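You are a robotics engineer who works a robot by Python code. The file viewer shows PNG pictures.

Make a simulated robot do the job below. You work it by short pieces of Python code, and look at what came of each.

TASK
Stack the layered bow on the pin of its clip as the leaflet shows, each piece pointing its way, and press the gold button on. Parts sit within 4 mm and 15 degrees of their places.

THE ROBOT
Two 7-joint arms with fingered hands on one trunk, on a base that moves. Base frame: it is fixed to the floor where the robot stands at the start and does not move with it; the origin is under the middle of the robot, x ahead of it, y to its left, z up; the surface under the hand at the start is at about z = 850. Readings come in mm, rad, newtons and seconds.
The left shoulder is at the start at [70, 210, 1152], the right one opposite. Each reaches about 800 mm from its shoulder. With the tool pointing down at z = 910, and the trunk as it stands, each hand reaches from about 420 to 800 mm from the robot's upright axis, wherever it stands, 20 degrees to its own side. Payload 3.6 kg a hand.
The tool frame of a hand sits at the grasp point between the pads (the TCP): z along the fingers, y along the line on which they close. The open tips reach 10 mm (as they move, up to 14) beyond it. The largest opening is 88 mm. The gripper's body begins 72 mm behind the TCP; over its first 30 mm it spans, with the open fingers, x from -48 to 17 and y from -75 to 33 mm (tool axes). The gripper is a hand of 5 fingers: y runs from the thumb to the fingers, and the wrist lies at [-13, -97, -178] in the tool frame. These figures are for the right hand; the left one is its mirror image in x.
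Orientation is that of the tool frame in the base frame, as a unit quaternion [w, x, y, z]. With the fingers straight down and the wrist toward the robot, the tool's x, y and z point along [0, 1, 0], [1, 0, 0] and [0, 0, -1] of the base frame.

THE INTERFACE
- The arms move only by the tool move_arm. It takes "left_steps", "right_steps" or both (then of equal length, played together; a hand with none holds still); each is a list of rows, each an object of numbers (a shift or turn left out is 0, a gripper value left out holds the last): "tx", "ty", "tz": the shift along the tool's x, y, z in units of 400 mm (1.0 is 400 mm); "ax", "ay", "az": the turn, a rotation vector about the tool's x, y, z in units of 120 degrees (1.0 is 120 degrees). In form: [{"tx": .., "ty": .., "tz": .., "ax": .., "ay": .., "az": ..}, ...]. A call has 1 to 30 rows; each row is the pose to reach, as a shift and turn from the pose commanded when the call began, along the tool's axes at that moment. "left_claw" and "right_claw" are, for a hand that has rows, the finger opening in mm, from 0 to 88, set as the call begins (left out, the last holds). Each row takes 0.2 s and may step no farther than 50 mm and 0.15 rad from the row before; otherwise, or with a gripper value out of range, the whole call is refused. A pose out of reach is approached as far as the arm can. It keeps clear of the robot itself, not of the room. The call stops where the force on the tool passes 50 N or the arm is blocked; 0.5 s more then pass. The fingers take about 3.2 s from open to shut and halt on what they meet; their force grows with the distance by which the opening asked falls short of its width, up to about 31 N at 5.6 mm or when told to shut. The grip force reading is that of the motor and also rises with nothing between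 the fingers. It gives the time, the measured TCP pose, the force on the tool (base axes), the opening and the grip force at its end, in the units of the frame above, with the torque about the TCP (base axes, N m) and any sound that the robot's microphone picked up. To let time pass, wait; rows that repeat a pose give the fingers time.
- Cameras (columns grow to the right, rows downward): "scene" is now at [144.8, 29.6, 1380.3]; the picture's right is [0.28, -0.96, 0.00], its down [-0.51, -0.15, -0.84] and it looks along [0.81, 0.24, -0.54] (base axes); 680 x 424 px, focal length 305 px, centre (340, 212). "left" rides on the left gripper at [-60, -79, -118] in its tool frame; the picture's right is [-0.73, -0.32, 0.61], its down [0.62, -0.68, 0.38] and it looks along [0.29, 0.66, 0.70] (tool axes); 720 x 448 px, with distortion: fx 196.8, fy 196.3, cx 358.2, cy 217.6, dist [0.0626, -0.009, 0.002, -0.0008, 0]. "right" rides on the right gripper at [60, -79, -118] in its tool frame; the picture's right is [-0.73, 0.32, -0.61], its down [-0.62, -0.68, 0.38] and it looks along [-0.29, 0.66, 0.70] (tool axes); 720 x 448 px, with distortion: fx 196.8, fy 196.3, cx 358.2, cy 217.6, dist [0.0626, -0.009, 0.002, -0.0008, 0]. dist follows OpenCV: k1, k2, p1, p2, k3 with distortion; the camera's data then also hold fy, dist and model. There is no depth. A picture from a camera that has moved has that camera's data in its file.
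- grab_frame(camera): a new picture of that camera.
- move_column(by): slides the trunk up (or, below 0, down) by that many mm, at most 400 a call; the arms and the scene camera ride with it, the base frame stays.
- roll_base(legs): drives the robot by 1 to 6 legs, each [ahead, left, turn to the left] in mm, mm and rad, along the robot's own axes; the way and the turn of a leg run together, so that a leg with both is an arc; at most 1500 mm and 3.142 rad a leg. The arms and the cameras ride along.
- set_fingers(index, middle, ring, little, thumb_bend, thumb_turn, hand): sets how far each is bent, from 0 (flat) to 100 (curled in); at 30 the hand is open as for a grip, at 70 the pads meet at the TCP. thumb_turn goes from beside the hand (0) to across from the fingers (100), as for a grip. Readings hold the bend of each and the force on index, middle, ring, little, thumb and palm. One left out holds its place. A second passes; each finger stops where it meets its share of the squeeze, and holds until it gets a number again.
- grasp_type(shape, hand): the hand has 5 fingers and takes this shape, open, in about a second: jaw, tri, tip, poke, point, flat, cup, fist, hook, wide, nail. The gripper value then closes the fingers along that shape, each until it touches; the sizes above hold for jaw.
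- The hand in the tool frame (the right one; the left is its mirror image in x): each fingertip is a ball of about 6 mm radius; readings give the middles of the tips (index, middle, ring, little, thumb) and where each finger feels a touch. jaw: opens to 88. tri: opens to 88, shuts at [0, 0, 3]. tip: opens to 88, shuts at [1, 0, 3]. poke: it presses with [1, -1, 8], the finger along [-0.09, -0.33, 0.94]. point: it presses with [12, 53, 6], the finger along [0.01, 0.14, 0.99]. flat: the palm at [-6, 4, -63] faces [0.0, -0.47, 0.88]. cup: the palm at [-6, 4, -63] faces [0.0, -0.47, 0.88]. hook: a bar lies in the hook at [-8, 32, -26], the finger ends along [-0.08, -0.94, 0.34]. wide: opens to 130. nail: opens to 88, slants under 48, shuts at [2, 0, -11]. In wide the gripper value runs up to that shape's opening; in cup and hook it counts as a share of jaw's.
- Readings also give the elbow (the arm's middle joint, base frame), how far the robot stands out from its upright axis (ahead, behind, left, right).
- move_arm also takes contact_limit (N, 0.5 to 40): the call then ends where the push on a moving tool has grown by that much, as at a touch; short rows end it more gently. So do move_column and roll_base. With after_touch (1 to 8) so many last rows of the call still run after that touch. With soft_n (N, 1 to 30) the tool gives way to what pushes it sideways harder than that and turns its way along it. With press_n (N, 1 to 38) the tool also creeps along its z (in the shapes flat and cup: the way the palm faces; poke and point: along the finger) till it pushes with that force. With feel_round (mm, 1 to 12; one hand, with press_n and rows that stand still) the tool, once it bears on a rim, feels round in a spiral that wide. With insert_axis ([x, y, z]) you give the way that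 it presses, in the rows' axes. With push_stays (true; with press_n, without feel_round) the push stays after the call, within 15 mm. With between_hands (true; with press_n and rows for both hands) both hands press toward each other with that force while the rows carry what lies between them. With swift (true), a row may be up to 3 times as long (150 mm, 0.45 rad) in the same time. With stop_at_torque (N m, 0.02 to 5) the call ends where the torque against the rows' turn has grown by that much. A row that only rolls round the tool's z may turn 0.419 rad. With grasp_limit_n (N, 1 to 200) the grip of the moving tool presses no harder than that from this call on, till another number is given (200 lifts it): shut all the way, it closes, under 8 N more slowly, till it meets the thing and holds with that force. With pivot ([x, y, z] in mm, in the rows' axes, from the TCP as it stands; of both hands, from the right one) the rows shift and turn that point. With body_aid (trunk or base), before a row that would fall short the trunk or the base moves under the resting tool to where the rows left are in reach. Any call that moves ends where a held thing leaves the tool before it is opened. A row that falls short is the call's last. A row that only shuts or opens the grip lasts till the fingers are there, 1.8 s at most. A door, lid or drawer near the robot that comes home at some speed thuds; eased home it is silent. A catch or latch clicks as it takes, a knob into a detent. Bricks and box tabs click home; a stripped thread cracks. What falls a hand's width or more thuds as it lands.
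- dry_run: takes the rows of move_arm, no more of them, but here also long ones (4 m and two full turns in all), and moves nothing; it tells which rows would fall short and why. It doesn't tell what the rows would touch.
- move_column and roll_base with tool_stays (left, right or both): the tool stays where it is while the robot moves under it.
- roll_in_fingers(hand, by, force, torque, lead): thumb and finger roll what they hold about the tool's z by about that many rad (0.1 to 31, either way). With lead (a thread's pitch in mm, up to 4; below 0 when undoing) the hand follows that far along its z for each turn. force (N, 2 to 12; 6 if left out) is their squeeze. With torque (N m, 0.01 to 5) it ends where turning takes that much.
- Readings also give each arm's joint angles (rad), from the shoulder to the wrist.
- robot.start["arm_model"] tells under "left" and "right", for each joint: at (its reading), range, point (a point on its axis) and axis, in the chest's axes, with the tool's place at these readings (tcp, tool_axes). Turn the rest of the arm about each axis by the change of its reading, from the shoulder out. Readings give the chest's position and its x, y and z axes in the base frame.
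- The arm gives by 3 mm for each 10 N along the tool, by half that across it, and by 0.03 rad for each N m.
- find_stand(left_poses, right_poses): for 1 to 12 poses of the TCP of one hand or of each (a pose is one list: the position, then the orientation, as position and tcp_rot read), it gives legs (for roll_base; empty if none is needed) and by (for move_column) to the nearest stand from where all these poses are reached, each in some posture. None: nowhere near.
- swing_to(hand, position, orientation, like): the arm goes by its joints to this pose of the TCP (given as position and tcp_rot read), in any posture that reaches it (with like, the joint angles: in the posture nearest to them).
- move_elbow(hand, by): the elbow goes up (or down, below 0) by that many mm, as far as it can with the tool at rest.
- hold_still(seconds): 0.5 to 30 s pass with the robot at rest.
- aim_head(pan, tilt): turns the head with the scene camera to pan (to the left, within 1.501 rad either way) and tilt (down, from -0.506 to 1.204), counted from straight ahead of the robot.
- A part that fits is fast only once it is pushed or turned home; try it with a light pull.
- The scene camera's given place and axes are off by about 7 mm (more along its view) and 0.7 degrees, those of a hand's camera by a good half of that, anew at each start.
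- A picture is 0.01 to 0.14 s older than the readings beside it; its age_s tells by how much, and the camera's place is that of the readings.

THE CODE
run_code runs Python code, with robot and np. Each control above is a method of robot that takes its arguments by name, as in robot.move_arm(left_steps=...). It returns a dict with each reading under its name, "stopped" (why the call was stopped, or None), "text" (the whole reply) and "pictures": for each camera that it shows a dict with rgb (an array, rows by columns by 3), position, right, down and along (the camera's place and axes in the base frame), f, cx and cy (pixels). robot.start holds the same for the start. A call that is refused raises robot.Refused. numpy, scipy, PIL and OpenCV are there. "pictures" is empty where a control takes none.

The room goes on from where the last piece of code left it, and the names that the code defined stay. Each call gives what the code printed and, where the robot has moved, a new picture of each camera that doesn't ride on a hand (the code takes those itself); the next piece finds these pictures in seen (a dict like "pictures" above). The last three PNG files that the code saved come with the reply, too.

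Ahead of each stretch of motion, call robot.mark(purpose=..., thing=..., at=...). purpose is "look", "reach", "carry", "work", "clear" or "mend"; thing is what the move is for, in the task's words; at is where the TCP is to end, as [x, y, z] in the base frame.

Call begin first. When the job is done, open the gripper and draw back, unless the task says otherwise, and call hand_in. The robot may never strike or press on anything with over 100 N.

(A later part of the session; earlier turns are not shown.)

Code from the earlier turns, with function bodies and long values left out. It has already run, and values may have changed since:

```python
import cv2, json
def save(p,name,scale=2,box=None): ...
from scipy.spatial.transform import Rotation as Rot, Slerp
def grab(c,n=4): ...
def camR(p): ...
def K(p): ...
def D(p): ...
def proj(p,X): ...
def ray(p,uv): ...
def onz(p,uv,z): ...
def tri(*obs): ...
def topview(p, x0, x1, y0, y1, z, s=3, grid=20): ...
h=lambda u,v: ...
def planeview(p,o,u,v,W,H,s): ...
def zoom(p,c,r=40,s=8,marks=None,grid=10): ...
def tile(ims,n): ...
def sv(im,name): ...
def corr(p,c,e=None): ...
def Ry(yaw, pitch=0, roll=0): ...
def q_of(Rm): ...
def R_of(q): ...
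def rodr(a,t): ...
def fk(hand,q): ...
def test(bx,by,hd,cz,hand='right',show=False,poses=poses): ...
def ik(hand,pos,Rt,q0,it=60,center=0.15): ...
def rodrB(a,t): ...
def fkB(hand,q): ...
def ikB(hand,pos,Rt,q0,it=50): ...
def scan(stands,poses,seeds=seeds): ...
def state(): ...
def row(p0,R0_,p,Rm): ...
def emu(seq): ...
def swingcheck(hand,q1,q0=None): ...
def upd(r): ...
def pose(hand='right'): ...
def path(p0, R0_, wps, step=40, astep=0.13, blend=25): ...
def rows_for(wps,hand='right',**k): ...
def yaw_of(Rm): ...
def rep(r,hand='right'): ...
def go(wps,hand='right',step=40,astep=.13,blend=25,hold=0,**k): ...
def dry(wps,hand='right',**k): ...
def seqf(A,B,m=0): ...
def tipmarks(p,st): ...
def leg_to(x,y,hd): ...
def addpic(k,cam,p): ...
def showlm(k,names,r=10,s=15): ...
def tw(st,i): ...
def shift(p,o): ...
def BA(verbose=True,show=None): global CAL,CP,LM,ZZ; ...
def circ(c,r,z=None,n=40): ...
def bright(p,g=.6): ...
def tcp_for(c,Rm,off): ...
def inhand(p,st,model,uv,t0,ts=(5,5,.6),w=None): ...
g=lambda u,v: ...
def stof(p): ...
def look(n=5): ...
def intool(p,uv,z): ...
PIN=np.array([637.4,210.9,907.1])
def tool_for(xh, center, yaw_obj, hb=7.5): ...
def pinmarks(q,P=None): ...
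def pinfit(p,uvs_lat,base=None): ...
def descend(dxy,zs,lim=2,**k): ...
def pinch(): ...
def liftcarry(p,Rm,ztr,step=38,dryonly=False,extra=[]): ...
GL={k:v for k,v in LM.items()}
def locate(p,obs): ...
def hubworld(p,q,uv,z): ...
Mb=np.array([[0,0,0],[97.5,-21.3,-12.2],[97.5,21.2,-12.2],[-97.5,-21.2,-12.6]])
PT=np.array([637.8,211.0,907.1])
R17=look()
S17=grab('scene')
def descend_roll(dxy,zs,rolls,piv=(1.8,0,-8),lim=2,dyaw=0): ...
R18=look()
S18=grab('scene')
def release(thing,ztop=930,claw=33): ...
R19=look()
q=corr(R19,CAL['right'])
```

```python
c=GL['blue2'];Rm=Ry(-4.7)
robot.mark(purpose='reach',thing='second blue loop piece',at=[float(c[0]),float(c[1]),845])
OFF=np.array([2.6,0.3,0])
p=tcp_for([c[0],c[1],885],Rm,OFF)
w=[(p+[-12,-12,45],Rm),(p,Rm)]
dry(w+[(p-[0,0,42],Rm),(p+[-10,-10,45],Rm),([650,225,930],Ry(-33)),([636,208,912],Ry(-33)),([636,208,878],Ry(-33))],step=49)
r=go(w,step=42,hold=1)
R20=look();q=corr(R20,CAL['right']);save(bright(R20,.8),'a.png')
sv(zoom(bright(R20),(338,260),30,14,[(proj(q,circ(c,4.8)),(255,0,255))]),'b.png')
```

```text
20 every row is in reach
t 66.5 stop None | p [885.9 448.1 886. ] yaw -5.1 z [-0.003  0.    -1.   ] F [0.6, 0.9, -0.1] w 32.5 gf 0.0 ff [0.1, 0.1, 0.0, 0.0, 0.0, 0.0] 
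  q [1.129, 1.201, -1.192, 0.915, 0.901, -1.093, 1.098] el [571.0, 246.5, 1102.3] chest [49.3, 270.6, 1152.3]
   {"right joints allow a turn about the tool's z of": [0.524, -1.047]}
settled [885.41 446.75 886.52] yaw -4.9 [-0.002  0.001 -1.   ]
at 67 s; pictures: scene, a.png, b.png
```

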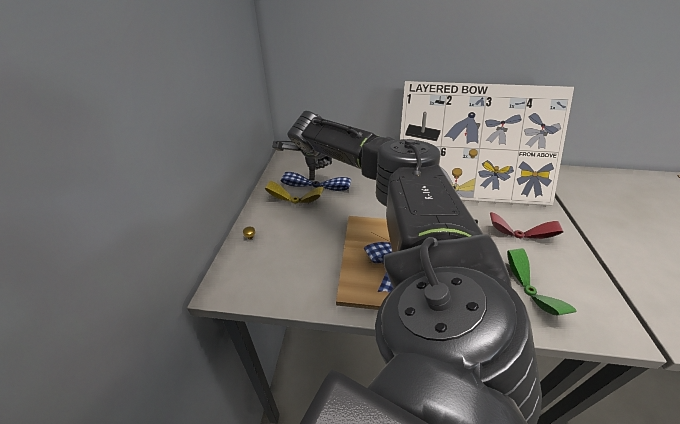

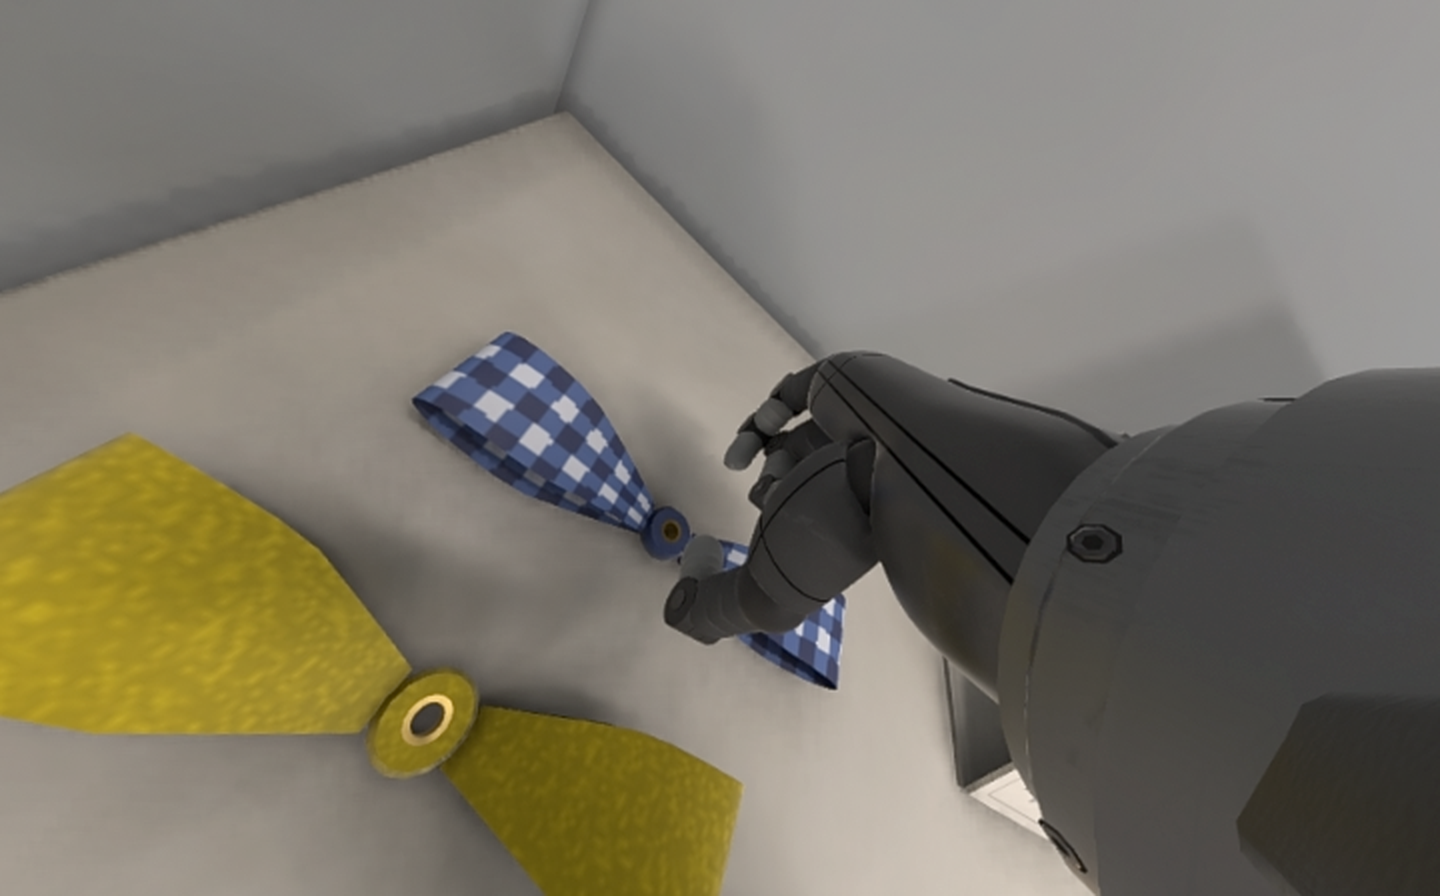

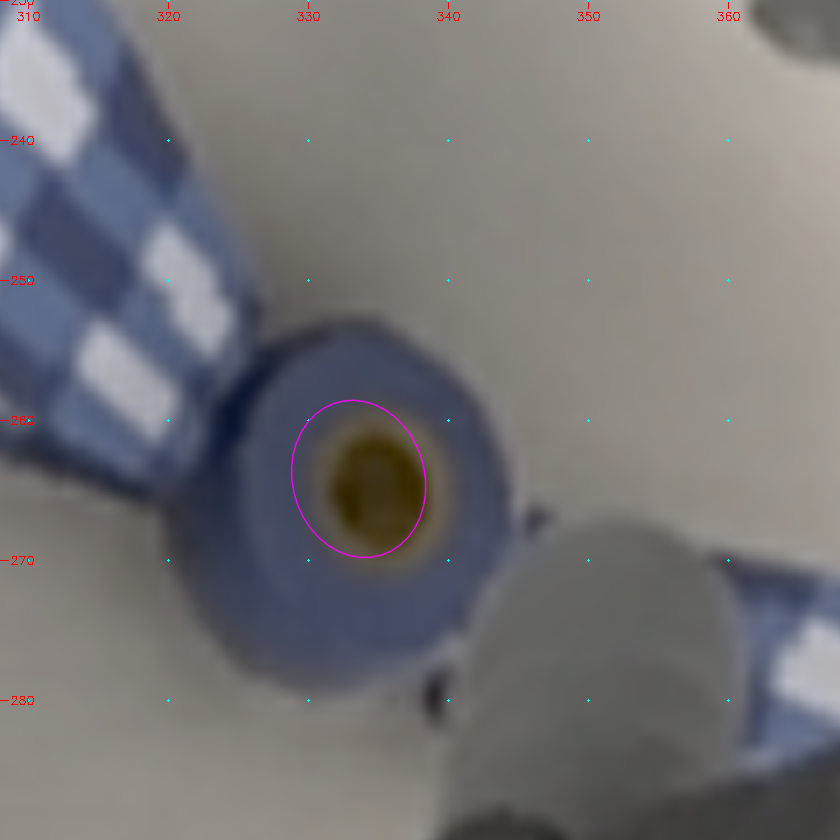

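```python
c=onz(q,(335.2,265.1),857.5);print(c,'yellow',onz(q,h(427,720),857.5))
Rm=Ry(-4.8);p=tcp_for([c[0],c[1],849],Rm,OFF)
r=go([(p+[0,0,18],Rm),(p,Rm)],step=16,blend=5,hold=1)
R21=look();q=corr(R21,CAL['right'])
sv(zoom(bright(R21),(358,250),30,14,[(np.array([362.6,248.8]),(255,0,255))]),'b.png');save(bright(R21,.8),'a.png')
```

```text
[885.08386966 446.8740772  857.5       ] yellow [807.23188688 492.54243591 857.5       ]
t 68.1 stop None | p [883.8 446.5 850.5] yaw -5.1 z [-0.003  0.    -1.   ] F [0.2, -0.6, 0.6] w 32.5 gf 0.1 ff [0.0, 0.0, 0.0, 0.0, 0.0, 0.1] 
  q [1.058, 1.171, -1.196, 0.867, 0.904, -1.012, 1.127] el [568.7, 253.8, 1090.3] chest [49.2, 270.6, 1152.3]
   {"right joints allow a turn about the tool's z of": [0.524, -1.047]}
settled [885.14 444.73 851.06] yaw -4.9 [-0.001  0.001 -1.   ]
at 68 s; pictures: scene, b.png, a.png
```

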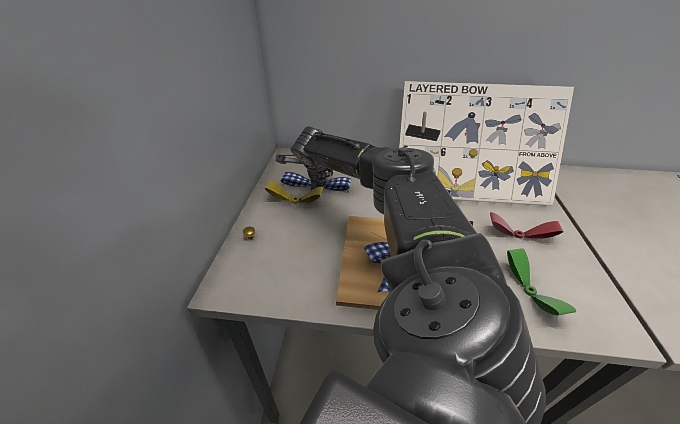

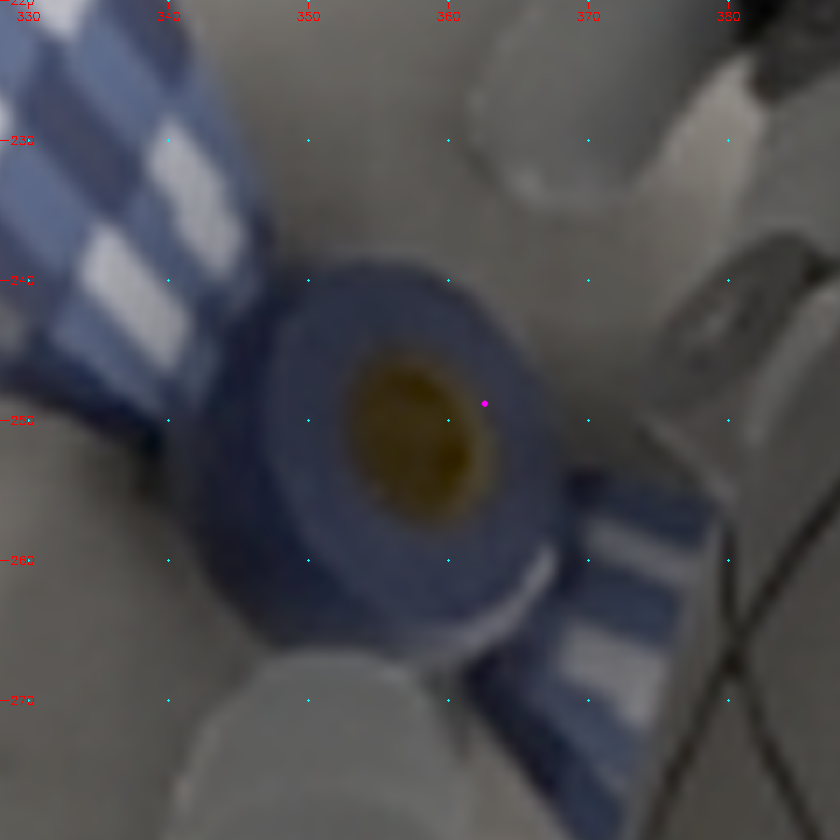

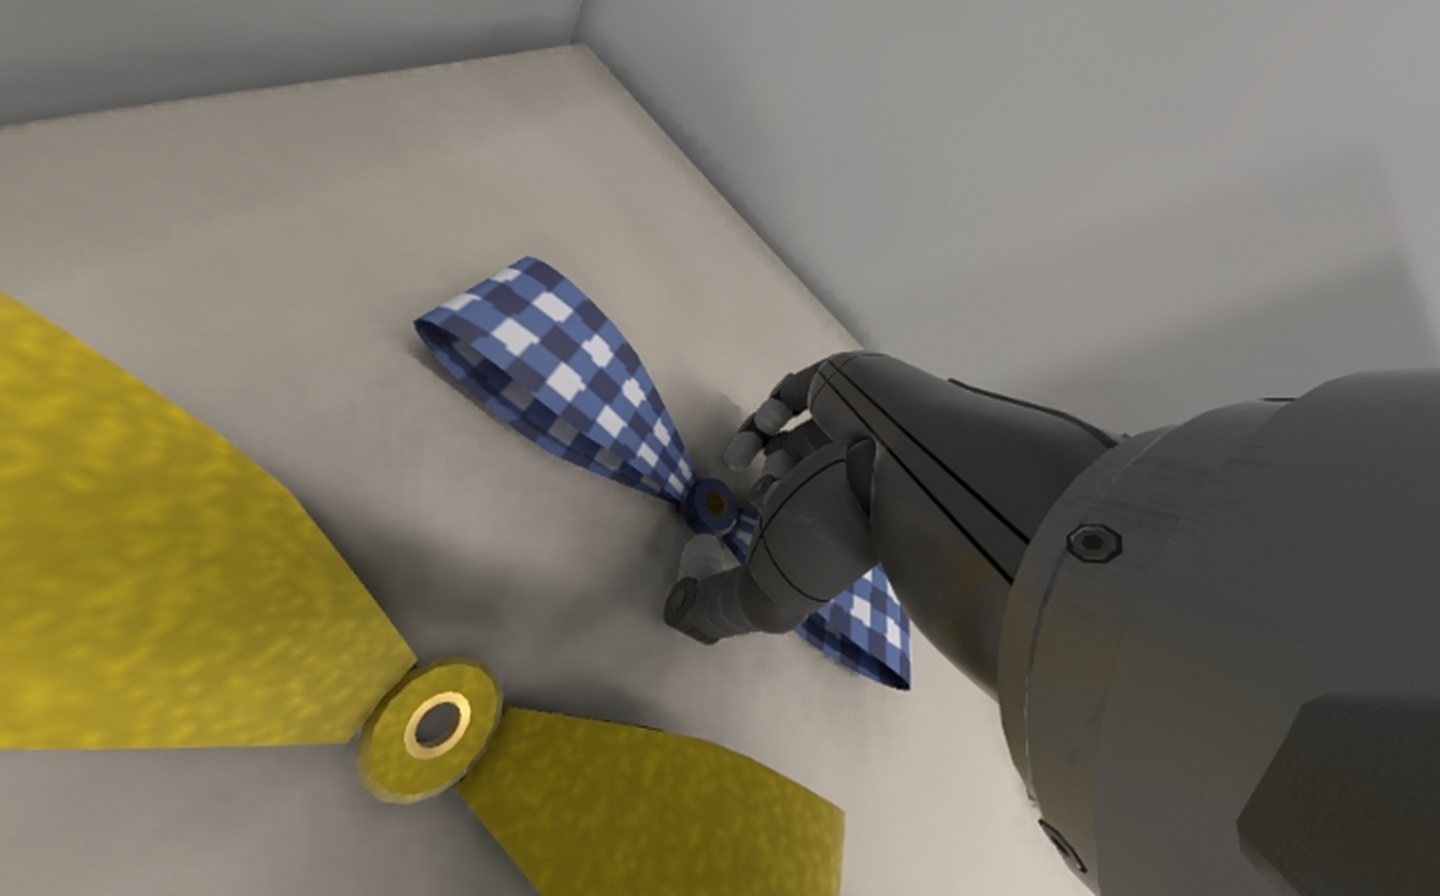

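```python
R22,R23=pinch()
```

```text
t 69.5 stop None | p [883.4 444.7 847.4] yaw -5.1 z [-0.001  0.001 -1.   ] F [-0.2, 0.0, 0.6] w 32.5 gf 0.1 ff [0.5, 0.1, 0.1, 0.0, 0.0, 0.1] 
  q [1.047, 1.168, -1.197, 0.862, 0.902, -1.002, 1.133] el [567.5, 252.2, 1087.3] chest [49.2, 270.6, 1152.3]
   {'left_mean force': [-0.11, -0.16, 0.3], 'right_mean force': [-0.06, 0.02, -0.01], 'right_touch': [[4.7, 20.7, -2.9], None, None, None, None], "right joints allow a turn about the tool's z of": [0.524, -1.047]}
settled [884.6  443.57 846.98] yaw -4.9 [-0.001  0.002 -1.   ]
t 71.4 stop None | p [884.8 443.8 845. ] yaw -5.1 z [ 0.     0.003 -1.   ] F [0.4, -0.2, 3.6] w 17.2 gf 5.1 ff [6.4, 0.0, 0.0, 0.0, 5.1, 0.0] 
  q [1.045, 1.162, -1.196, 0.855, 0.902, -0.997, 1.131] el [566.7, 253.0, 1087.3] chest [48.3, 271.0, 1152.6]
   {'left_mean force': [-0.23, 0.26, -0.26], 'right_mean force': [0.42, 0.12, 3.57], 'right_touch': [[4.3, 9.7, -8.8], None, None, None, [4.4, -12.6, -10.4]], "right joints allow a turn about the tool's z of": [0.524, -1.047]}
[[1.6, 13.7, -10.4], [-7.4, -3.1, -46.5], [-20.6, -5.7, -51.4], [-31.2, -5.9, -57.7], [1.8, -16.3, -13.2]]
settled [884.64 443.68 845.52] yaw -4.9 [-0.001  0.004 -1.   ]
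at 71 s; pictures: scene, b.png, a.png
```

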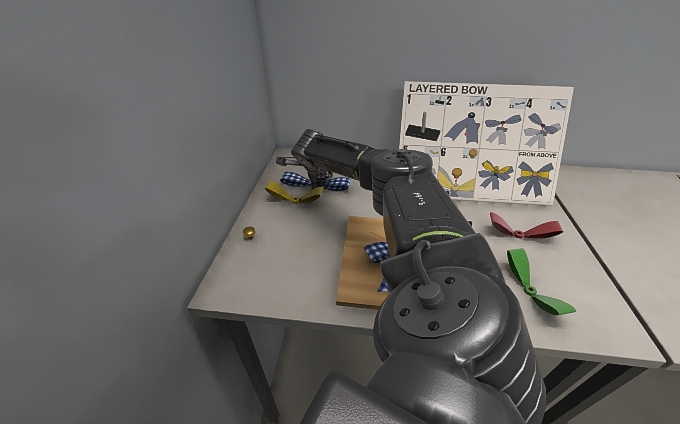

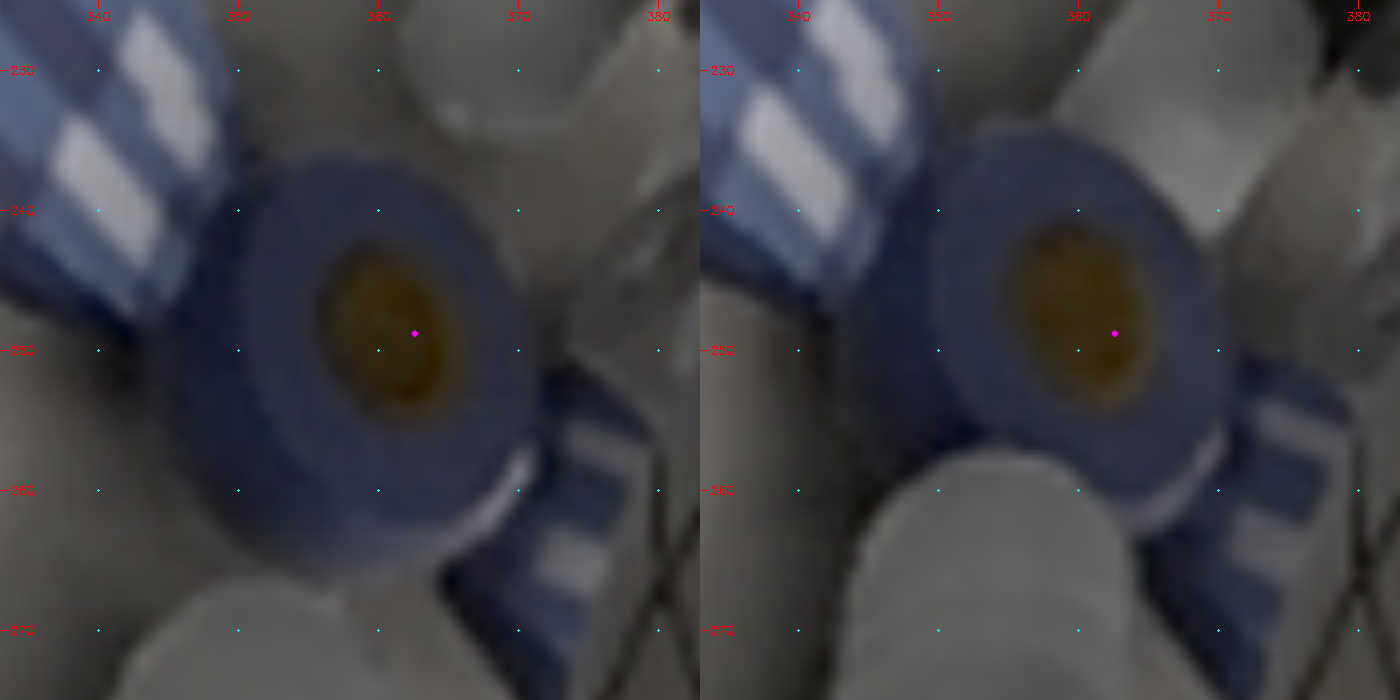

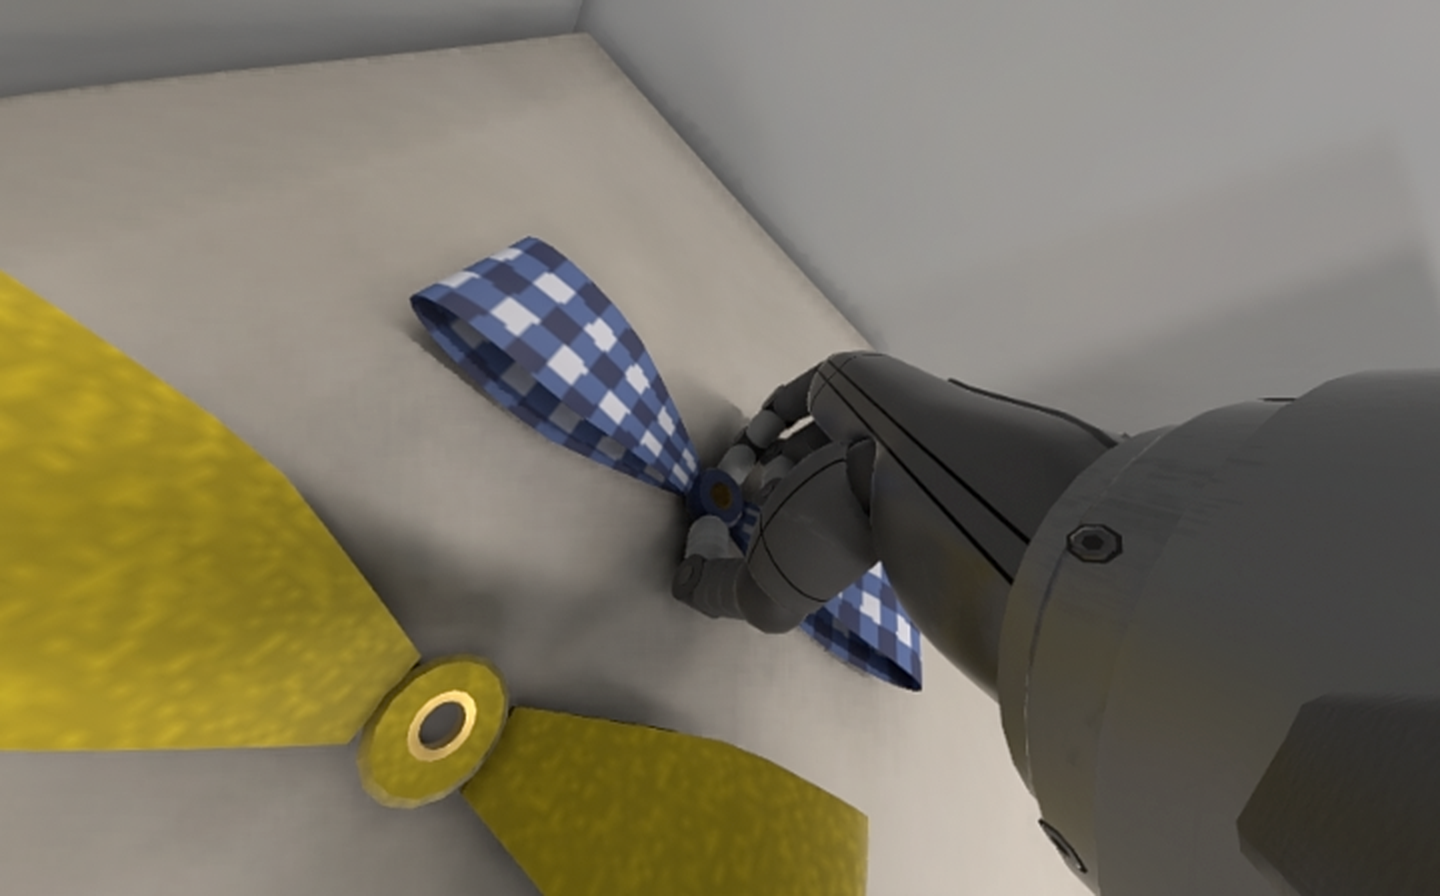

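```python
x23=inhand(R23,stof(R23),Mb,np.array([(360.6,247.6),h(409,299),h(532,237),h(922,691)]),[4,1,-12.3],w=[2,.5,.3,.5])
xh=x23.copy();xh[2]+=.7;xh[3:5]=0
p,Rm=tool_for(xh,PIN+[0,-1.5,9],-32.6)
robot.mark(purpose='carry',thing='second blue loop piece',at=[float(p[0]),float(p[1]),878])
r=liftcarry(p,Rm,932,extra=[])
if r:
    R24=look();S24=grab('scene');q=corr(R24,CAL['right']);save(bright(R24,.8),'a.png')
    sv(np.hstack([zoom(bright(R24),(347,257),30,14,pinmarks(q)),zoom(bright(S24),(408,232),20,21)]),'b.png')
    addpic('R24','right',R24);sv(tile(showlm('R24',['g60i','g60o','g90i','g90o','g180o','g240i','g240o','bBL','bBR','g300o'],8,18),5),'c.png')
```

```text
in hand [  5.53  -0.01 -12.52] rot deg [1.3 0.  0.3] res px [-0.  -0.   0.1  0.  -0.2  0.1 -0.1  0. ]
17 every row is in reach
t 75.8 stop None | p [633.9 203.9 908.3] yaw -32.4 z [ 0.002  0.001 -1.   ] F [0.3, 0.6, -0.1] w 16.9 gf 2.8 ff [3.6, 0.0, 0.0, 0.0, 3.7, 0.0] 
  q [0.66, 2.243, -1.37, 2.351, 0.894, -1.131, 2.274] el [461.1, 51.5, 1286.0] chest [48.0, 269.6, 1150.3]
   {'right_touch': [[3.9, 9.5, -10.2], None, None, None, [3.2, -12.4, -11.4]], "right joints allow a turn about the tool's z of": [2.094, -6.283]}
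settled [635.   203.37 907.06] yaw -32.2 [-0.     0.001 -1.   ]
R24 g60i [281.3 239.8]
R24 g60o [218.5 196.6]
R24 g90i [271.8 263.3]
R24 g90o [173.7 258.2]
R24 g180o [316.2 411.7]
R24 g240i [351.1 289.4]
R24 g240o [390.1 318. ]
R24 bBL [124.9 106.4]
R24 bBR [400.6 205.9]
R24 g300o [378.1 232. ]
at 76 s; pictures: scene, a.png, b.png, c.png
```

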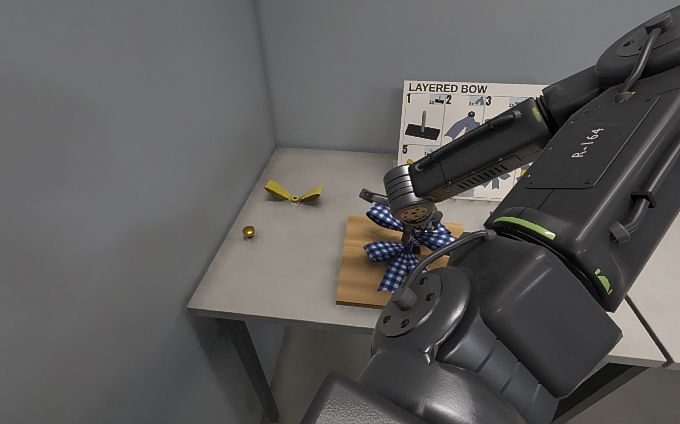

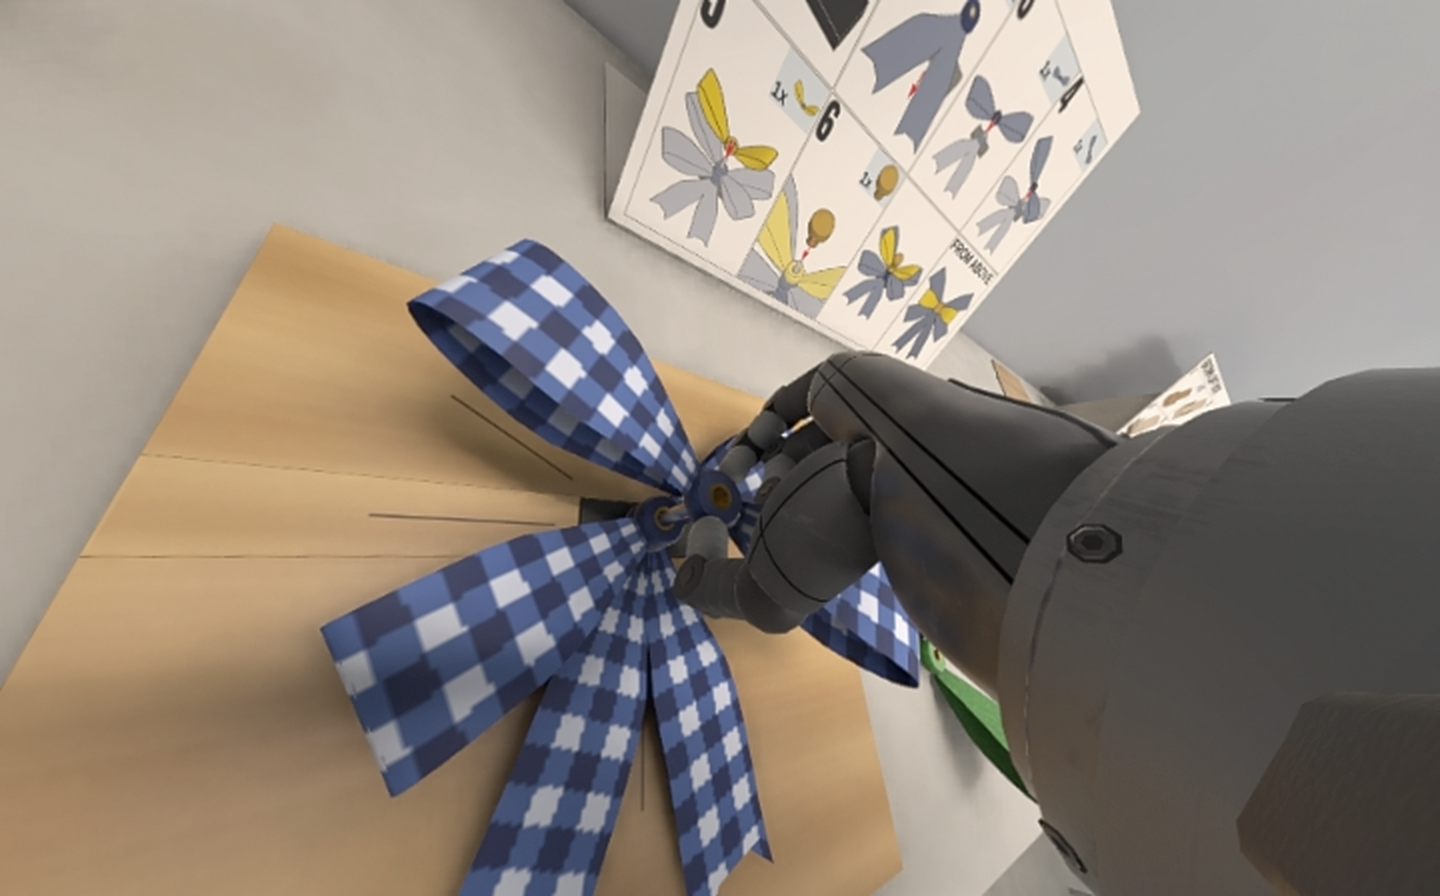

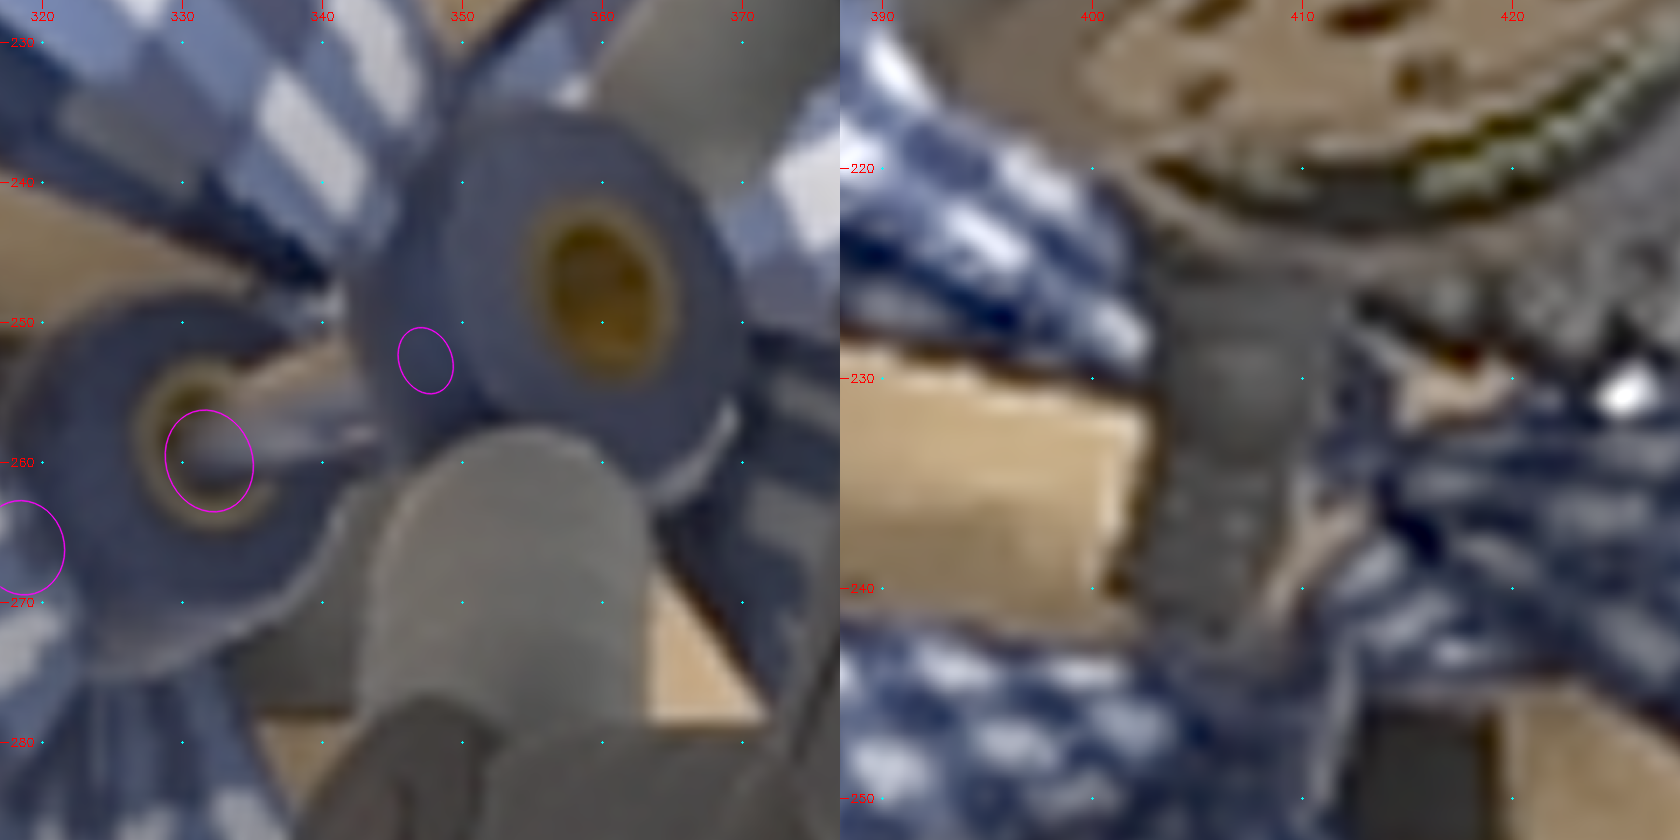

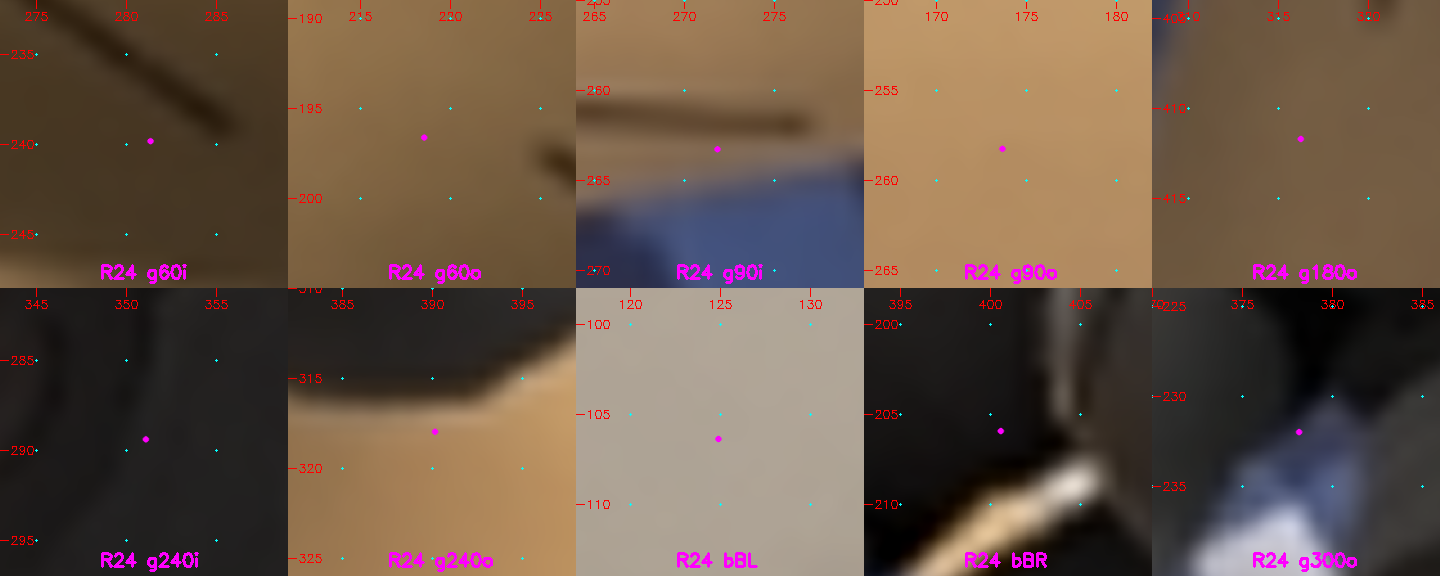

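```python
R25=look();print(R24['position'],R25['position'],np.abs(R25['rgb'].astype(int)-R24['rgb']).mean())
addpic('R25','right',R25)
pts=dict(g60i=(286,239),g60o=(225,197),g90i=(277,262),g90o=h(370,515),g180o=h(642,811),bBL=h(274,223),bFR=h(903,866),lBL=h(609,217))
ims=[]
for k,uv in pts.items():
    im=zoom(bright(R25,.8),uv,8,18,grid=5);cv2.putText(im,k,(100,278),0,.6,(255,0,255),2);ims.append(im)
sv(tile(ims,4),'a.png');sv(zoom(bright(R25),(347,257),30,14),'b.png')
```

```text
settled [635.   203.37 907.06] yaw -32.2 [-0.     0.001 -1.   ]
[ 600.2  296.6 1025.2] [ 600.2  296.6 1025.2] 0.8871166087962963
at 76 s; pictures: a.png, b.png
```

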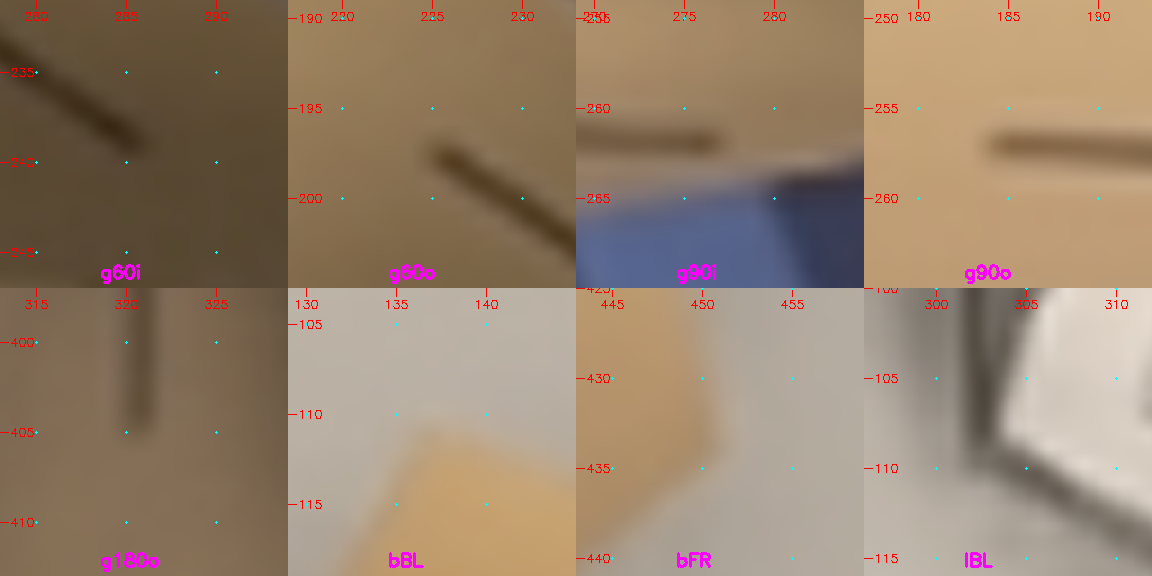

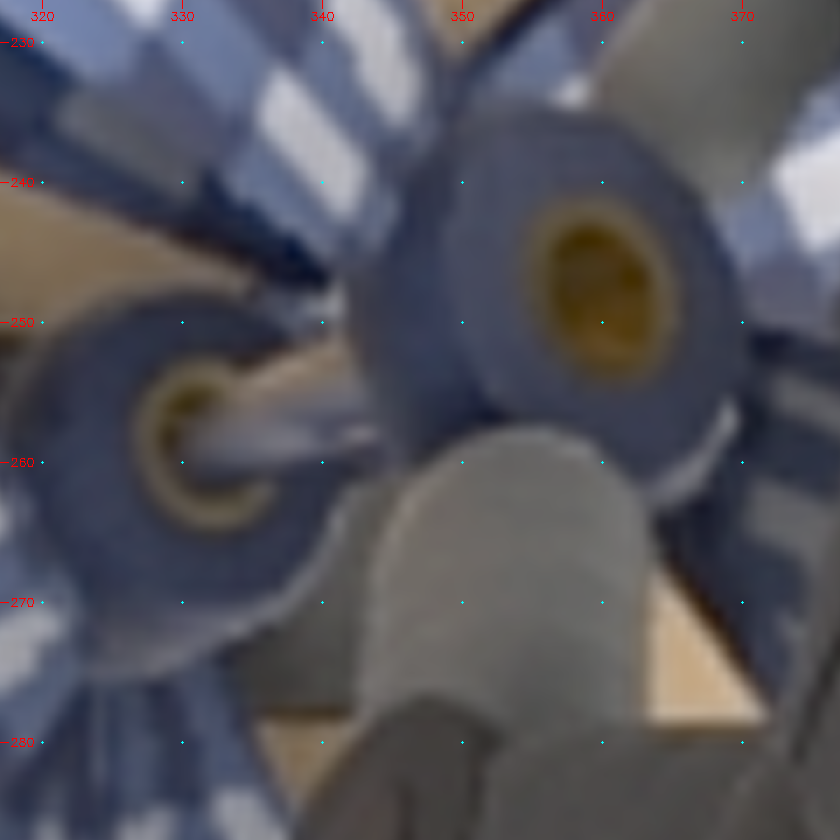

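```python
q25=locate(R25,dict(g60i=(286.1,239.4),g60o=(224.8,197.3),g90i=(277.0,262.0),g90o=(183.9,257.0),g180o=(320.7,405.2),bBL=(136.2,110.5),bFR=(451.2,434.3)))
for z in (-12.4,-11.8,-11.2): print(z,hubworld(R25,q25,(359.9,247.8),z))
print('blue1 eyelet',[onz(q25,(331.9,258.6),z).round(1) for z in (877,878,879)],'pin',PT)
x25=inhand(R25,stof(R25),Mb,np.array([(359.9,247.8),h(406,303),h(527,239),h(919,688)]),[5,0,-11.8],ts=(5,5,1.5),w=[2,.5,.3,.5])
sv(zoom(bright(R25),(347,257),30,14,pinmarks(q25,PT)+[(proj(q25,circ(PT,3,878)),(0,255,0))]),'b.png')
```

```text
cam shift [-1.28  3.04  2.02] [-0.08 -0.38  0.1 ] res [[-0.3, -0.2], [0.6, 0.1], [-0.1, 0.0], [-0.1, -0.1], [-0.0, 0.3], [-0.3, 0.1], [0.2, -1.5]]
-12.4 [636.41350039 212.3900679  920.8344177 ]
-11.8 [636.62574865 211.88274905 920.23029074]
-11.2 [636.83799691 211.3754302  919.62616378]
blue1 eyelet [array([639.6, 209.1, 877. ]), array([639.3, 209.7, 878. ]), array([639. , 210.3, 879. ])] pin [637.8 211.  907.1]
in hand [  5.61  -0.01 -11.8 ] rot deg [ 1.3  0.2 -0.3] res px [-0.   0.  -0.   0.   0.1 -0.   0.  -0. ]
at 76 s; pictures: b.png
```

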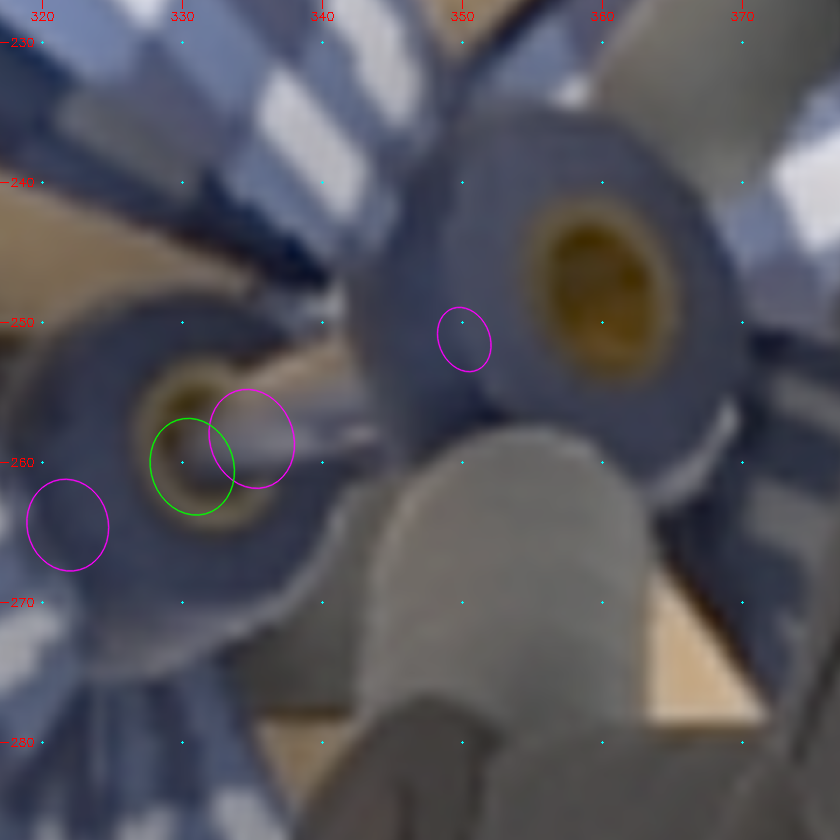

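```python
addpic('R19','right',R19)
sv(tile(showlm('R19',['g60i','g60o','g90o','g180o','g240i','g240o','g270o','bBL','yellow','pintop'],8,18),5),'a.png')
```

```text
R19 g60i [317.5 235.2]
R19 g60o [316.2 193.2]
R19 g90o [273.3 192.8]
R19 g180o [197.1 350.7]
R19 g240i [319.6 318.5]
R19 g240o [321.  403.2]
R19 g270o [368.9 365.2]
R19 bBL [324.9 151.2]
R19 yellow [304.7  76.9]
R19 pintop [341.2 259.6]
at 76 s; pictures: a.png
```

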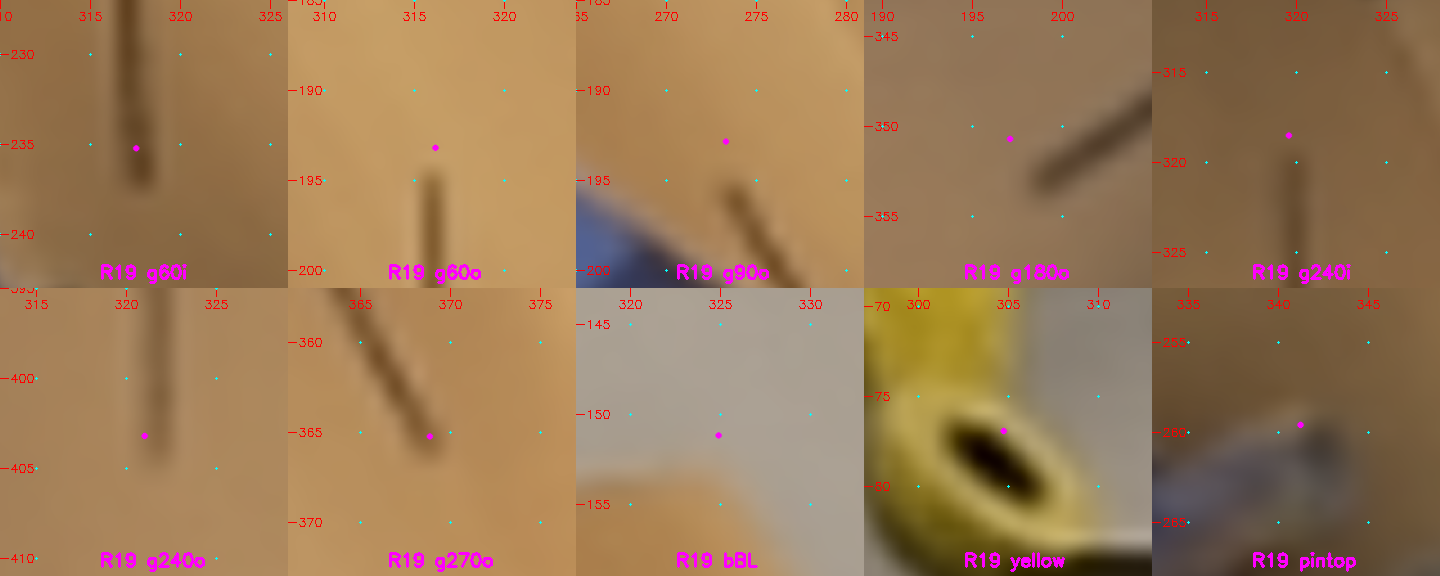

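```python
q19=locate(R19,dict(g60i=(317.7,237.5),g60o=(316.0,194.5),g90o=(273.6,195.2),g180o=(198.4,353.6),g240i=(319.7,319.4),g240o=(321.7,404.6),g270o=(369.1,366.4),bBL=(325.0,152.9),yellow=(304.2,78.7)))
print('eyelet',tri((q19,(327.4,269.8)),(q25,(331.9,258.6))))
print('pin top',onz(q19,(342.0,261.5),907.1),proj(q19,PT))
```

```text
cam shift [0.01 1.58 1.61] [-0.05  0.05  0.2 ] res [[-0.1, -0.5], [0.0, 0.4], [-0.2, -0.2], [0.1, -0.3], [0.2, 0.8], [-0.0, 0.0], [-0.0, -0.0], [-0.4, -0.1], [-0.0, -0.2]]
eyelet (array([638.9, 210.4, 878.8]), array([0.2, 0.2]))
pin top [638.30027758 210.61454295 907.1       ] [[341.34368583 261.41048315]]
at 76 s; pictures: none, as the robot has not moved
```

```python
PT=np.array([638.2,210.7,907.1])
r=descend([1.6,-1.35],[1,2.5,4,5,6,7,8,9,10.5,12.5,15.5,19.5,23,26,28])
R26=look();q=corr(R26,CAL['right'])
sv(zoom(bright(R26),(350,260),45,10),'a.png');sv(topview(q,480,740,90,330,885,s=4),'b.png')
```

```text
t 79.2 stop None | p [636.6 203.3 882.5] yaw -32.4 z [ 0.002  0.001 -1.   ] F [-0.8, 0.8, 0.5] w 17.0 gf 2.9 ff [3.2, 0.1, 0.0, 0.1, 3.8, 0.0] 
  q [0.649, 2.171, -1.435, 2.314, 0.812, -1.119, 2.339] el [476.5, 53.5, 1273.0] chest [47.8, 269.8, 1150.3]
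   {'right_touch': [[4.5, 9.6, -11.2], None, None, None, [3.4, -12.2, -10.1]], "right joints allow a turn about the tool's z of": [2.094, -6.283]}
settled [635.8  201.93 881.64] yaw -32.2 [ 0.001  0.001 -1.   ]
at 79 s; pictures: scene, a.png, b.png
```

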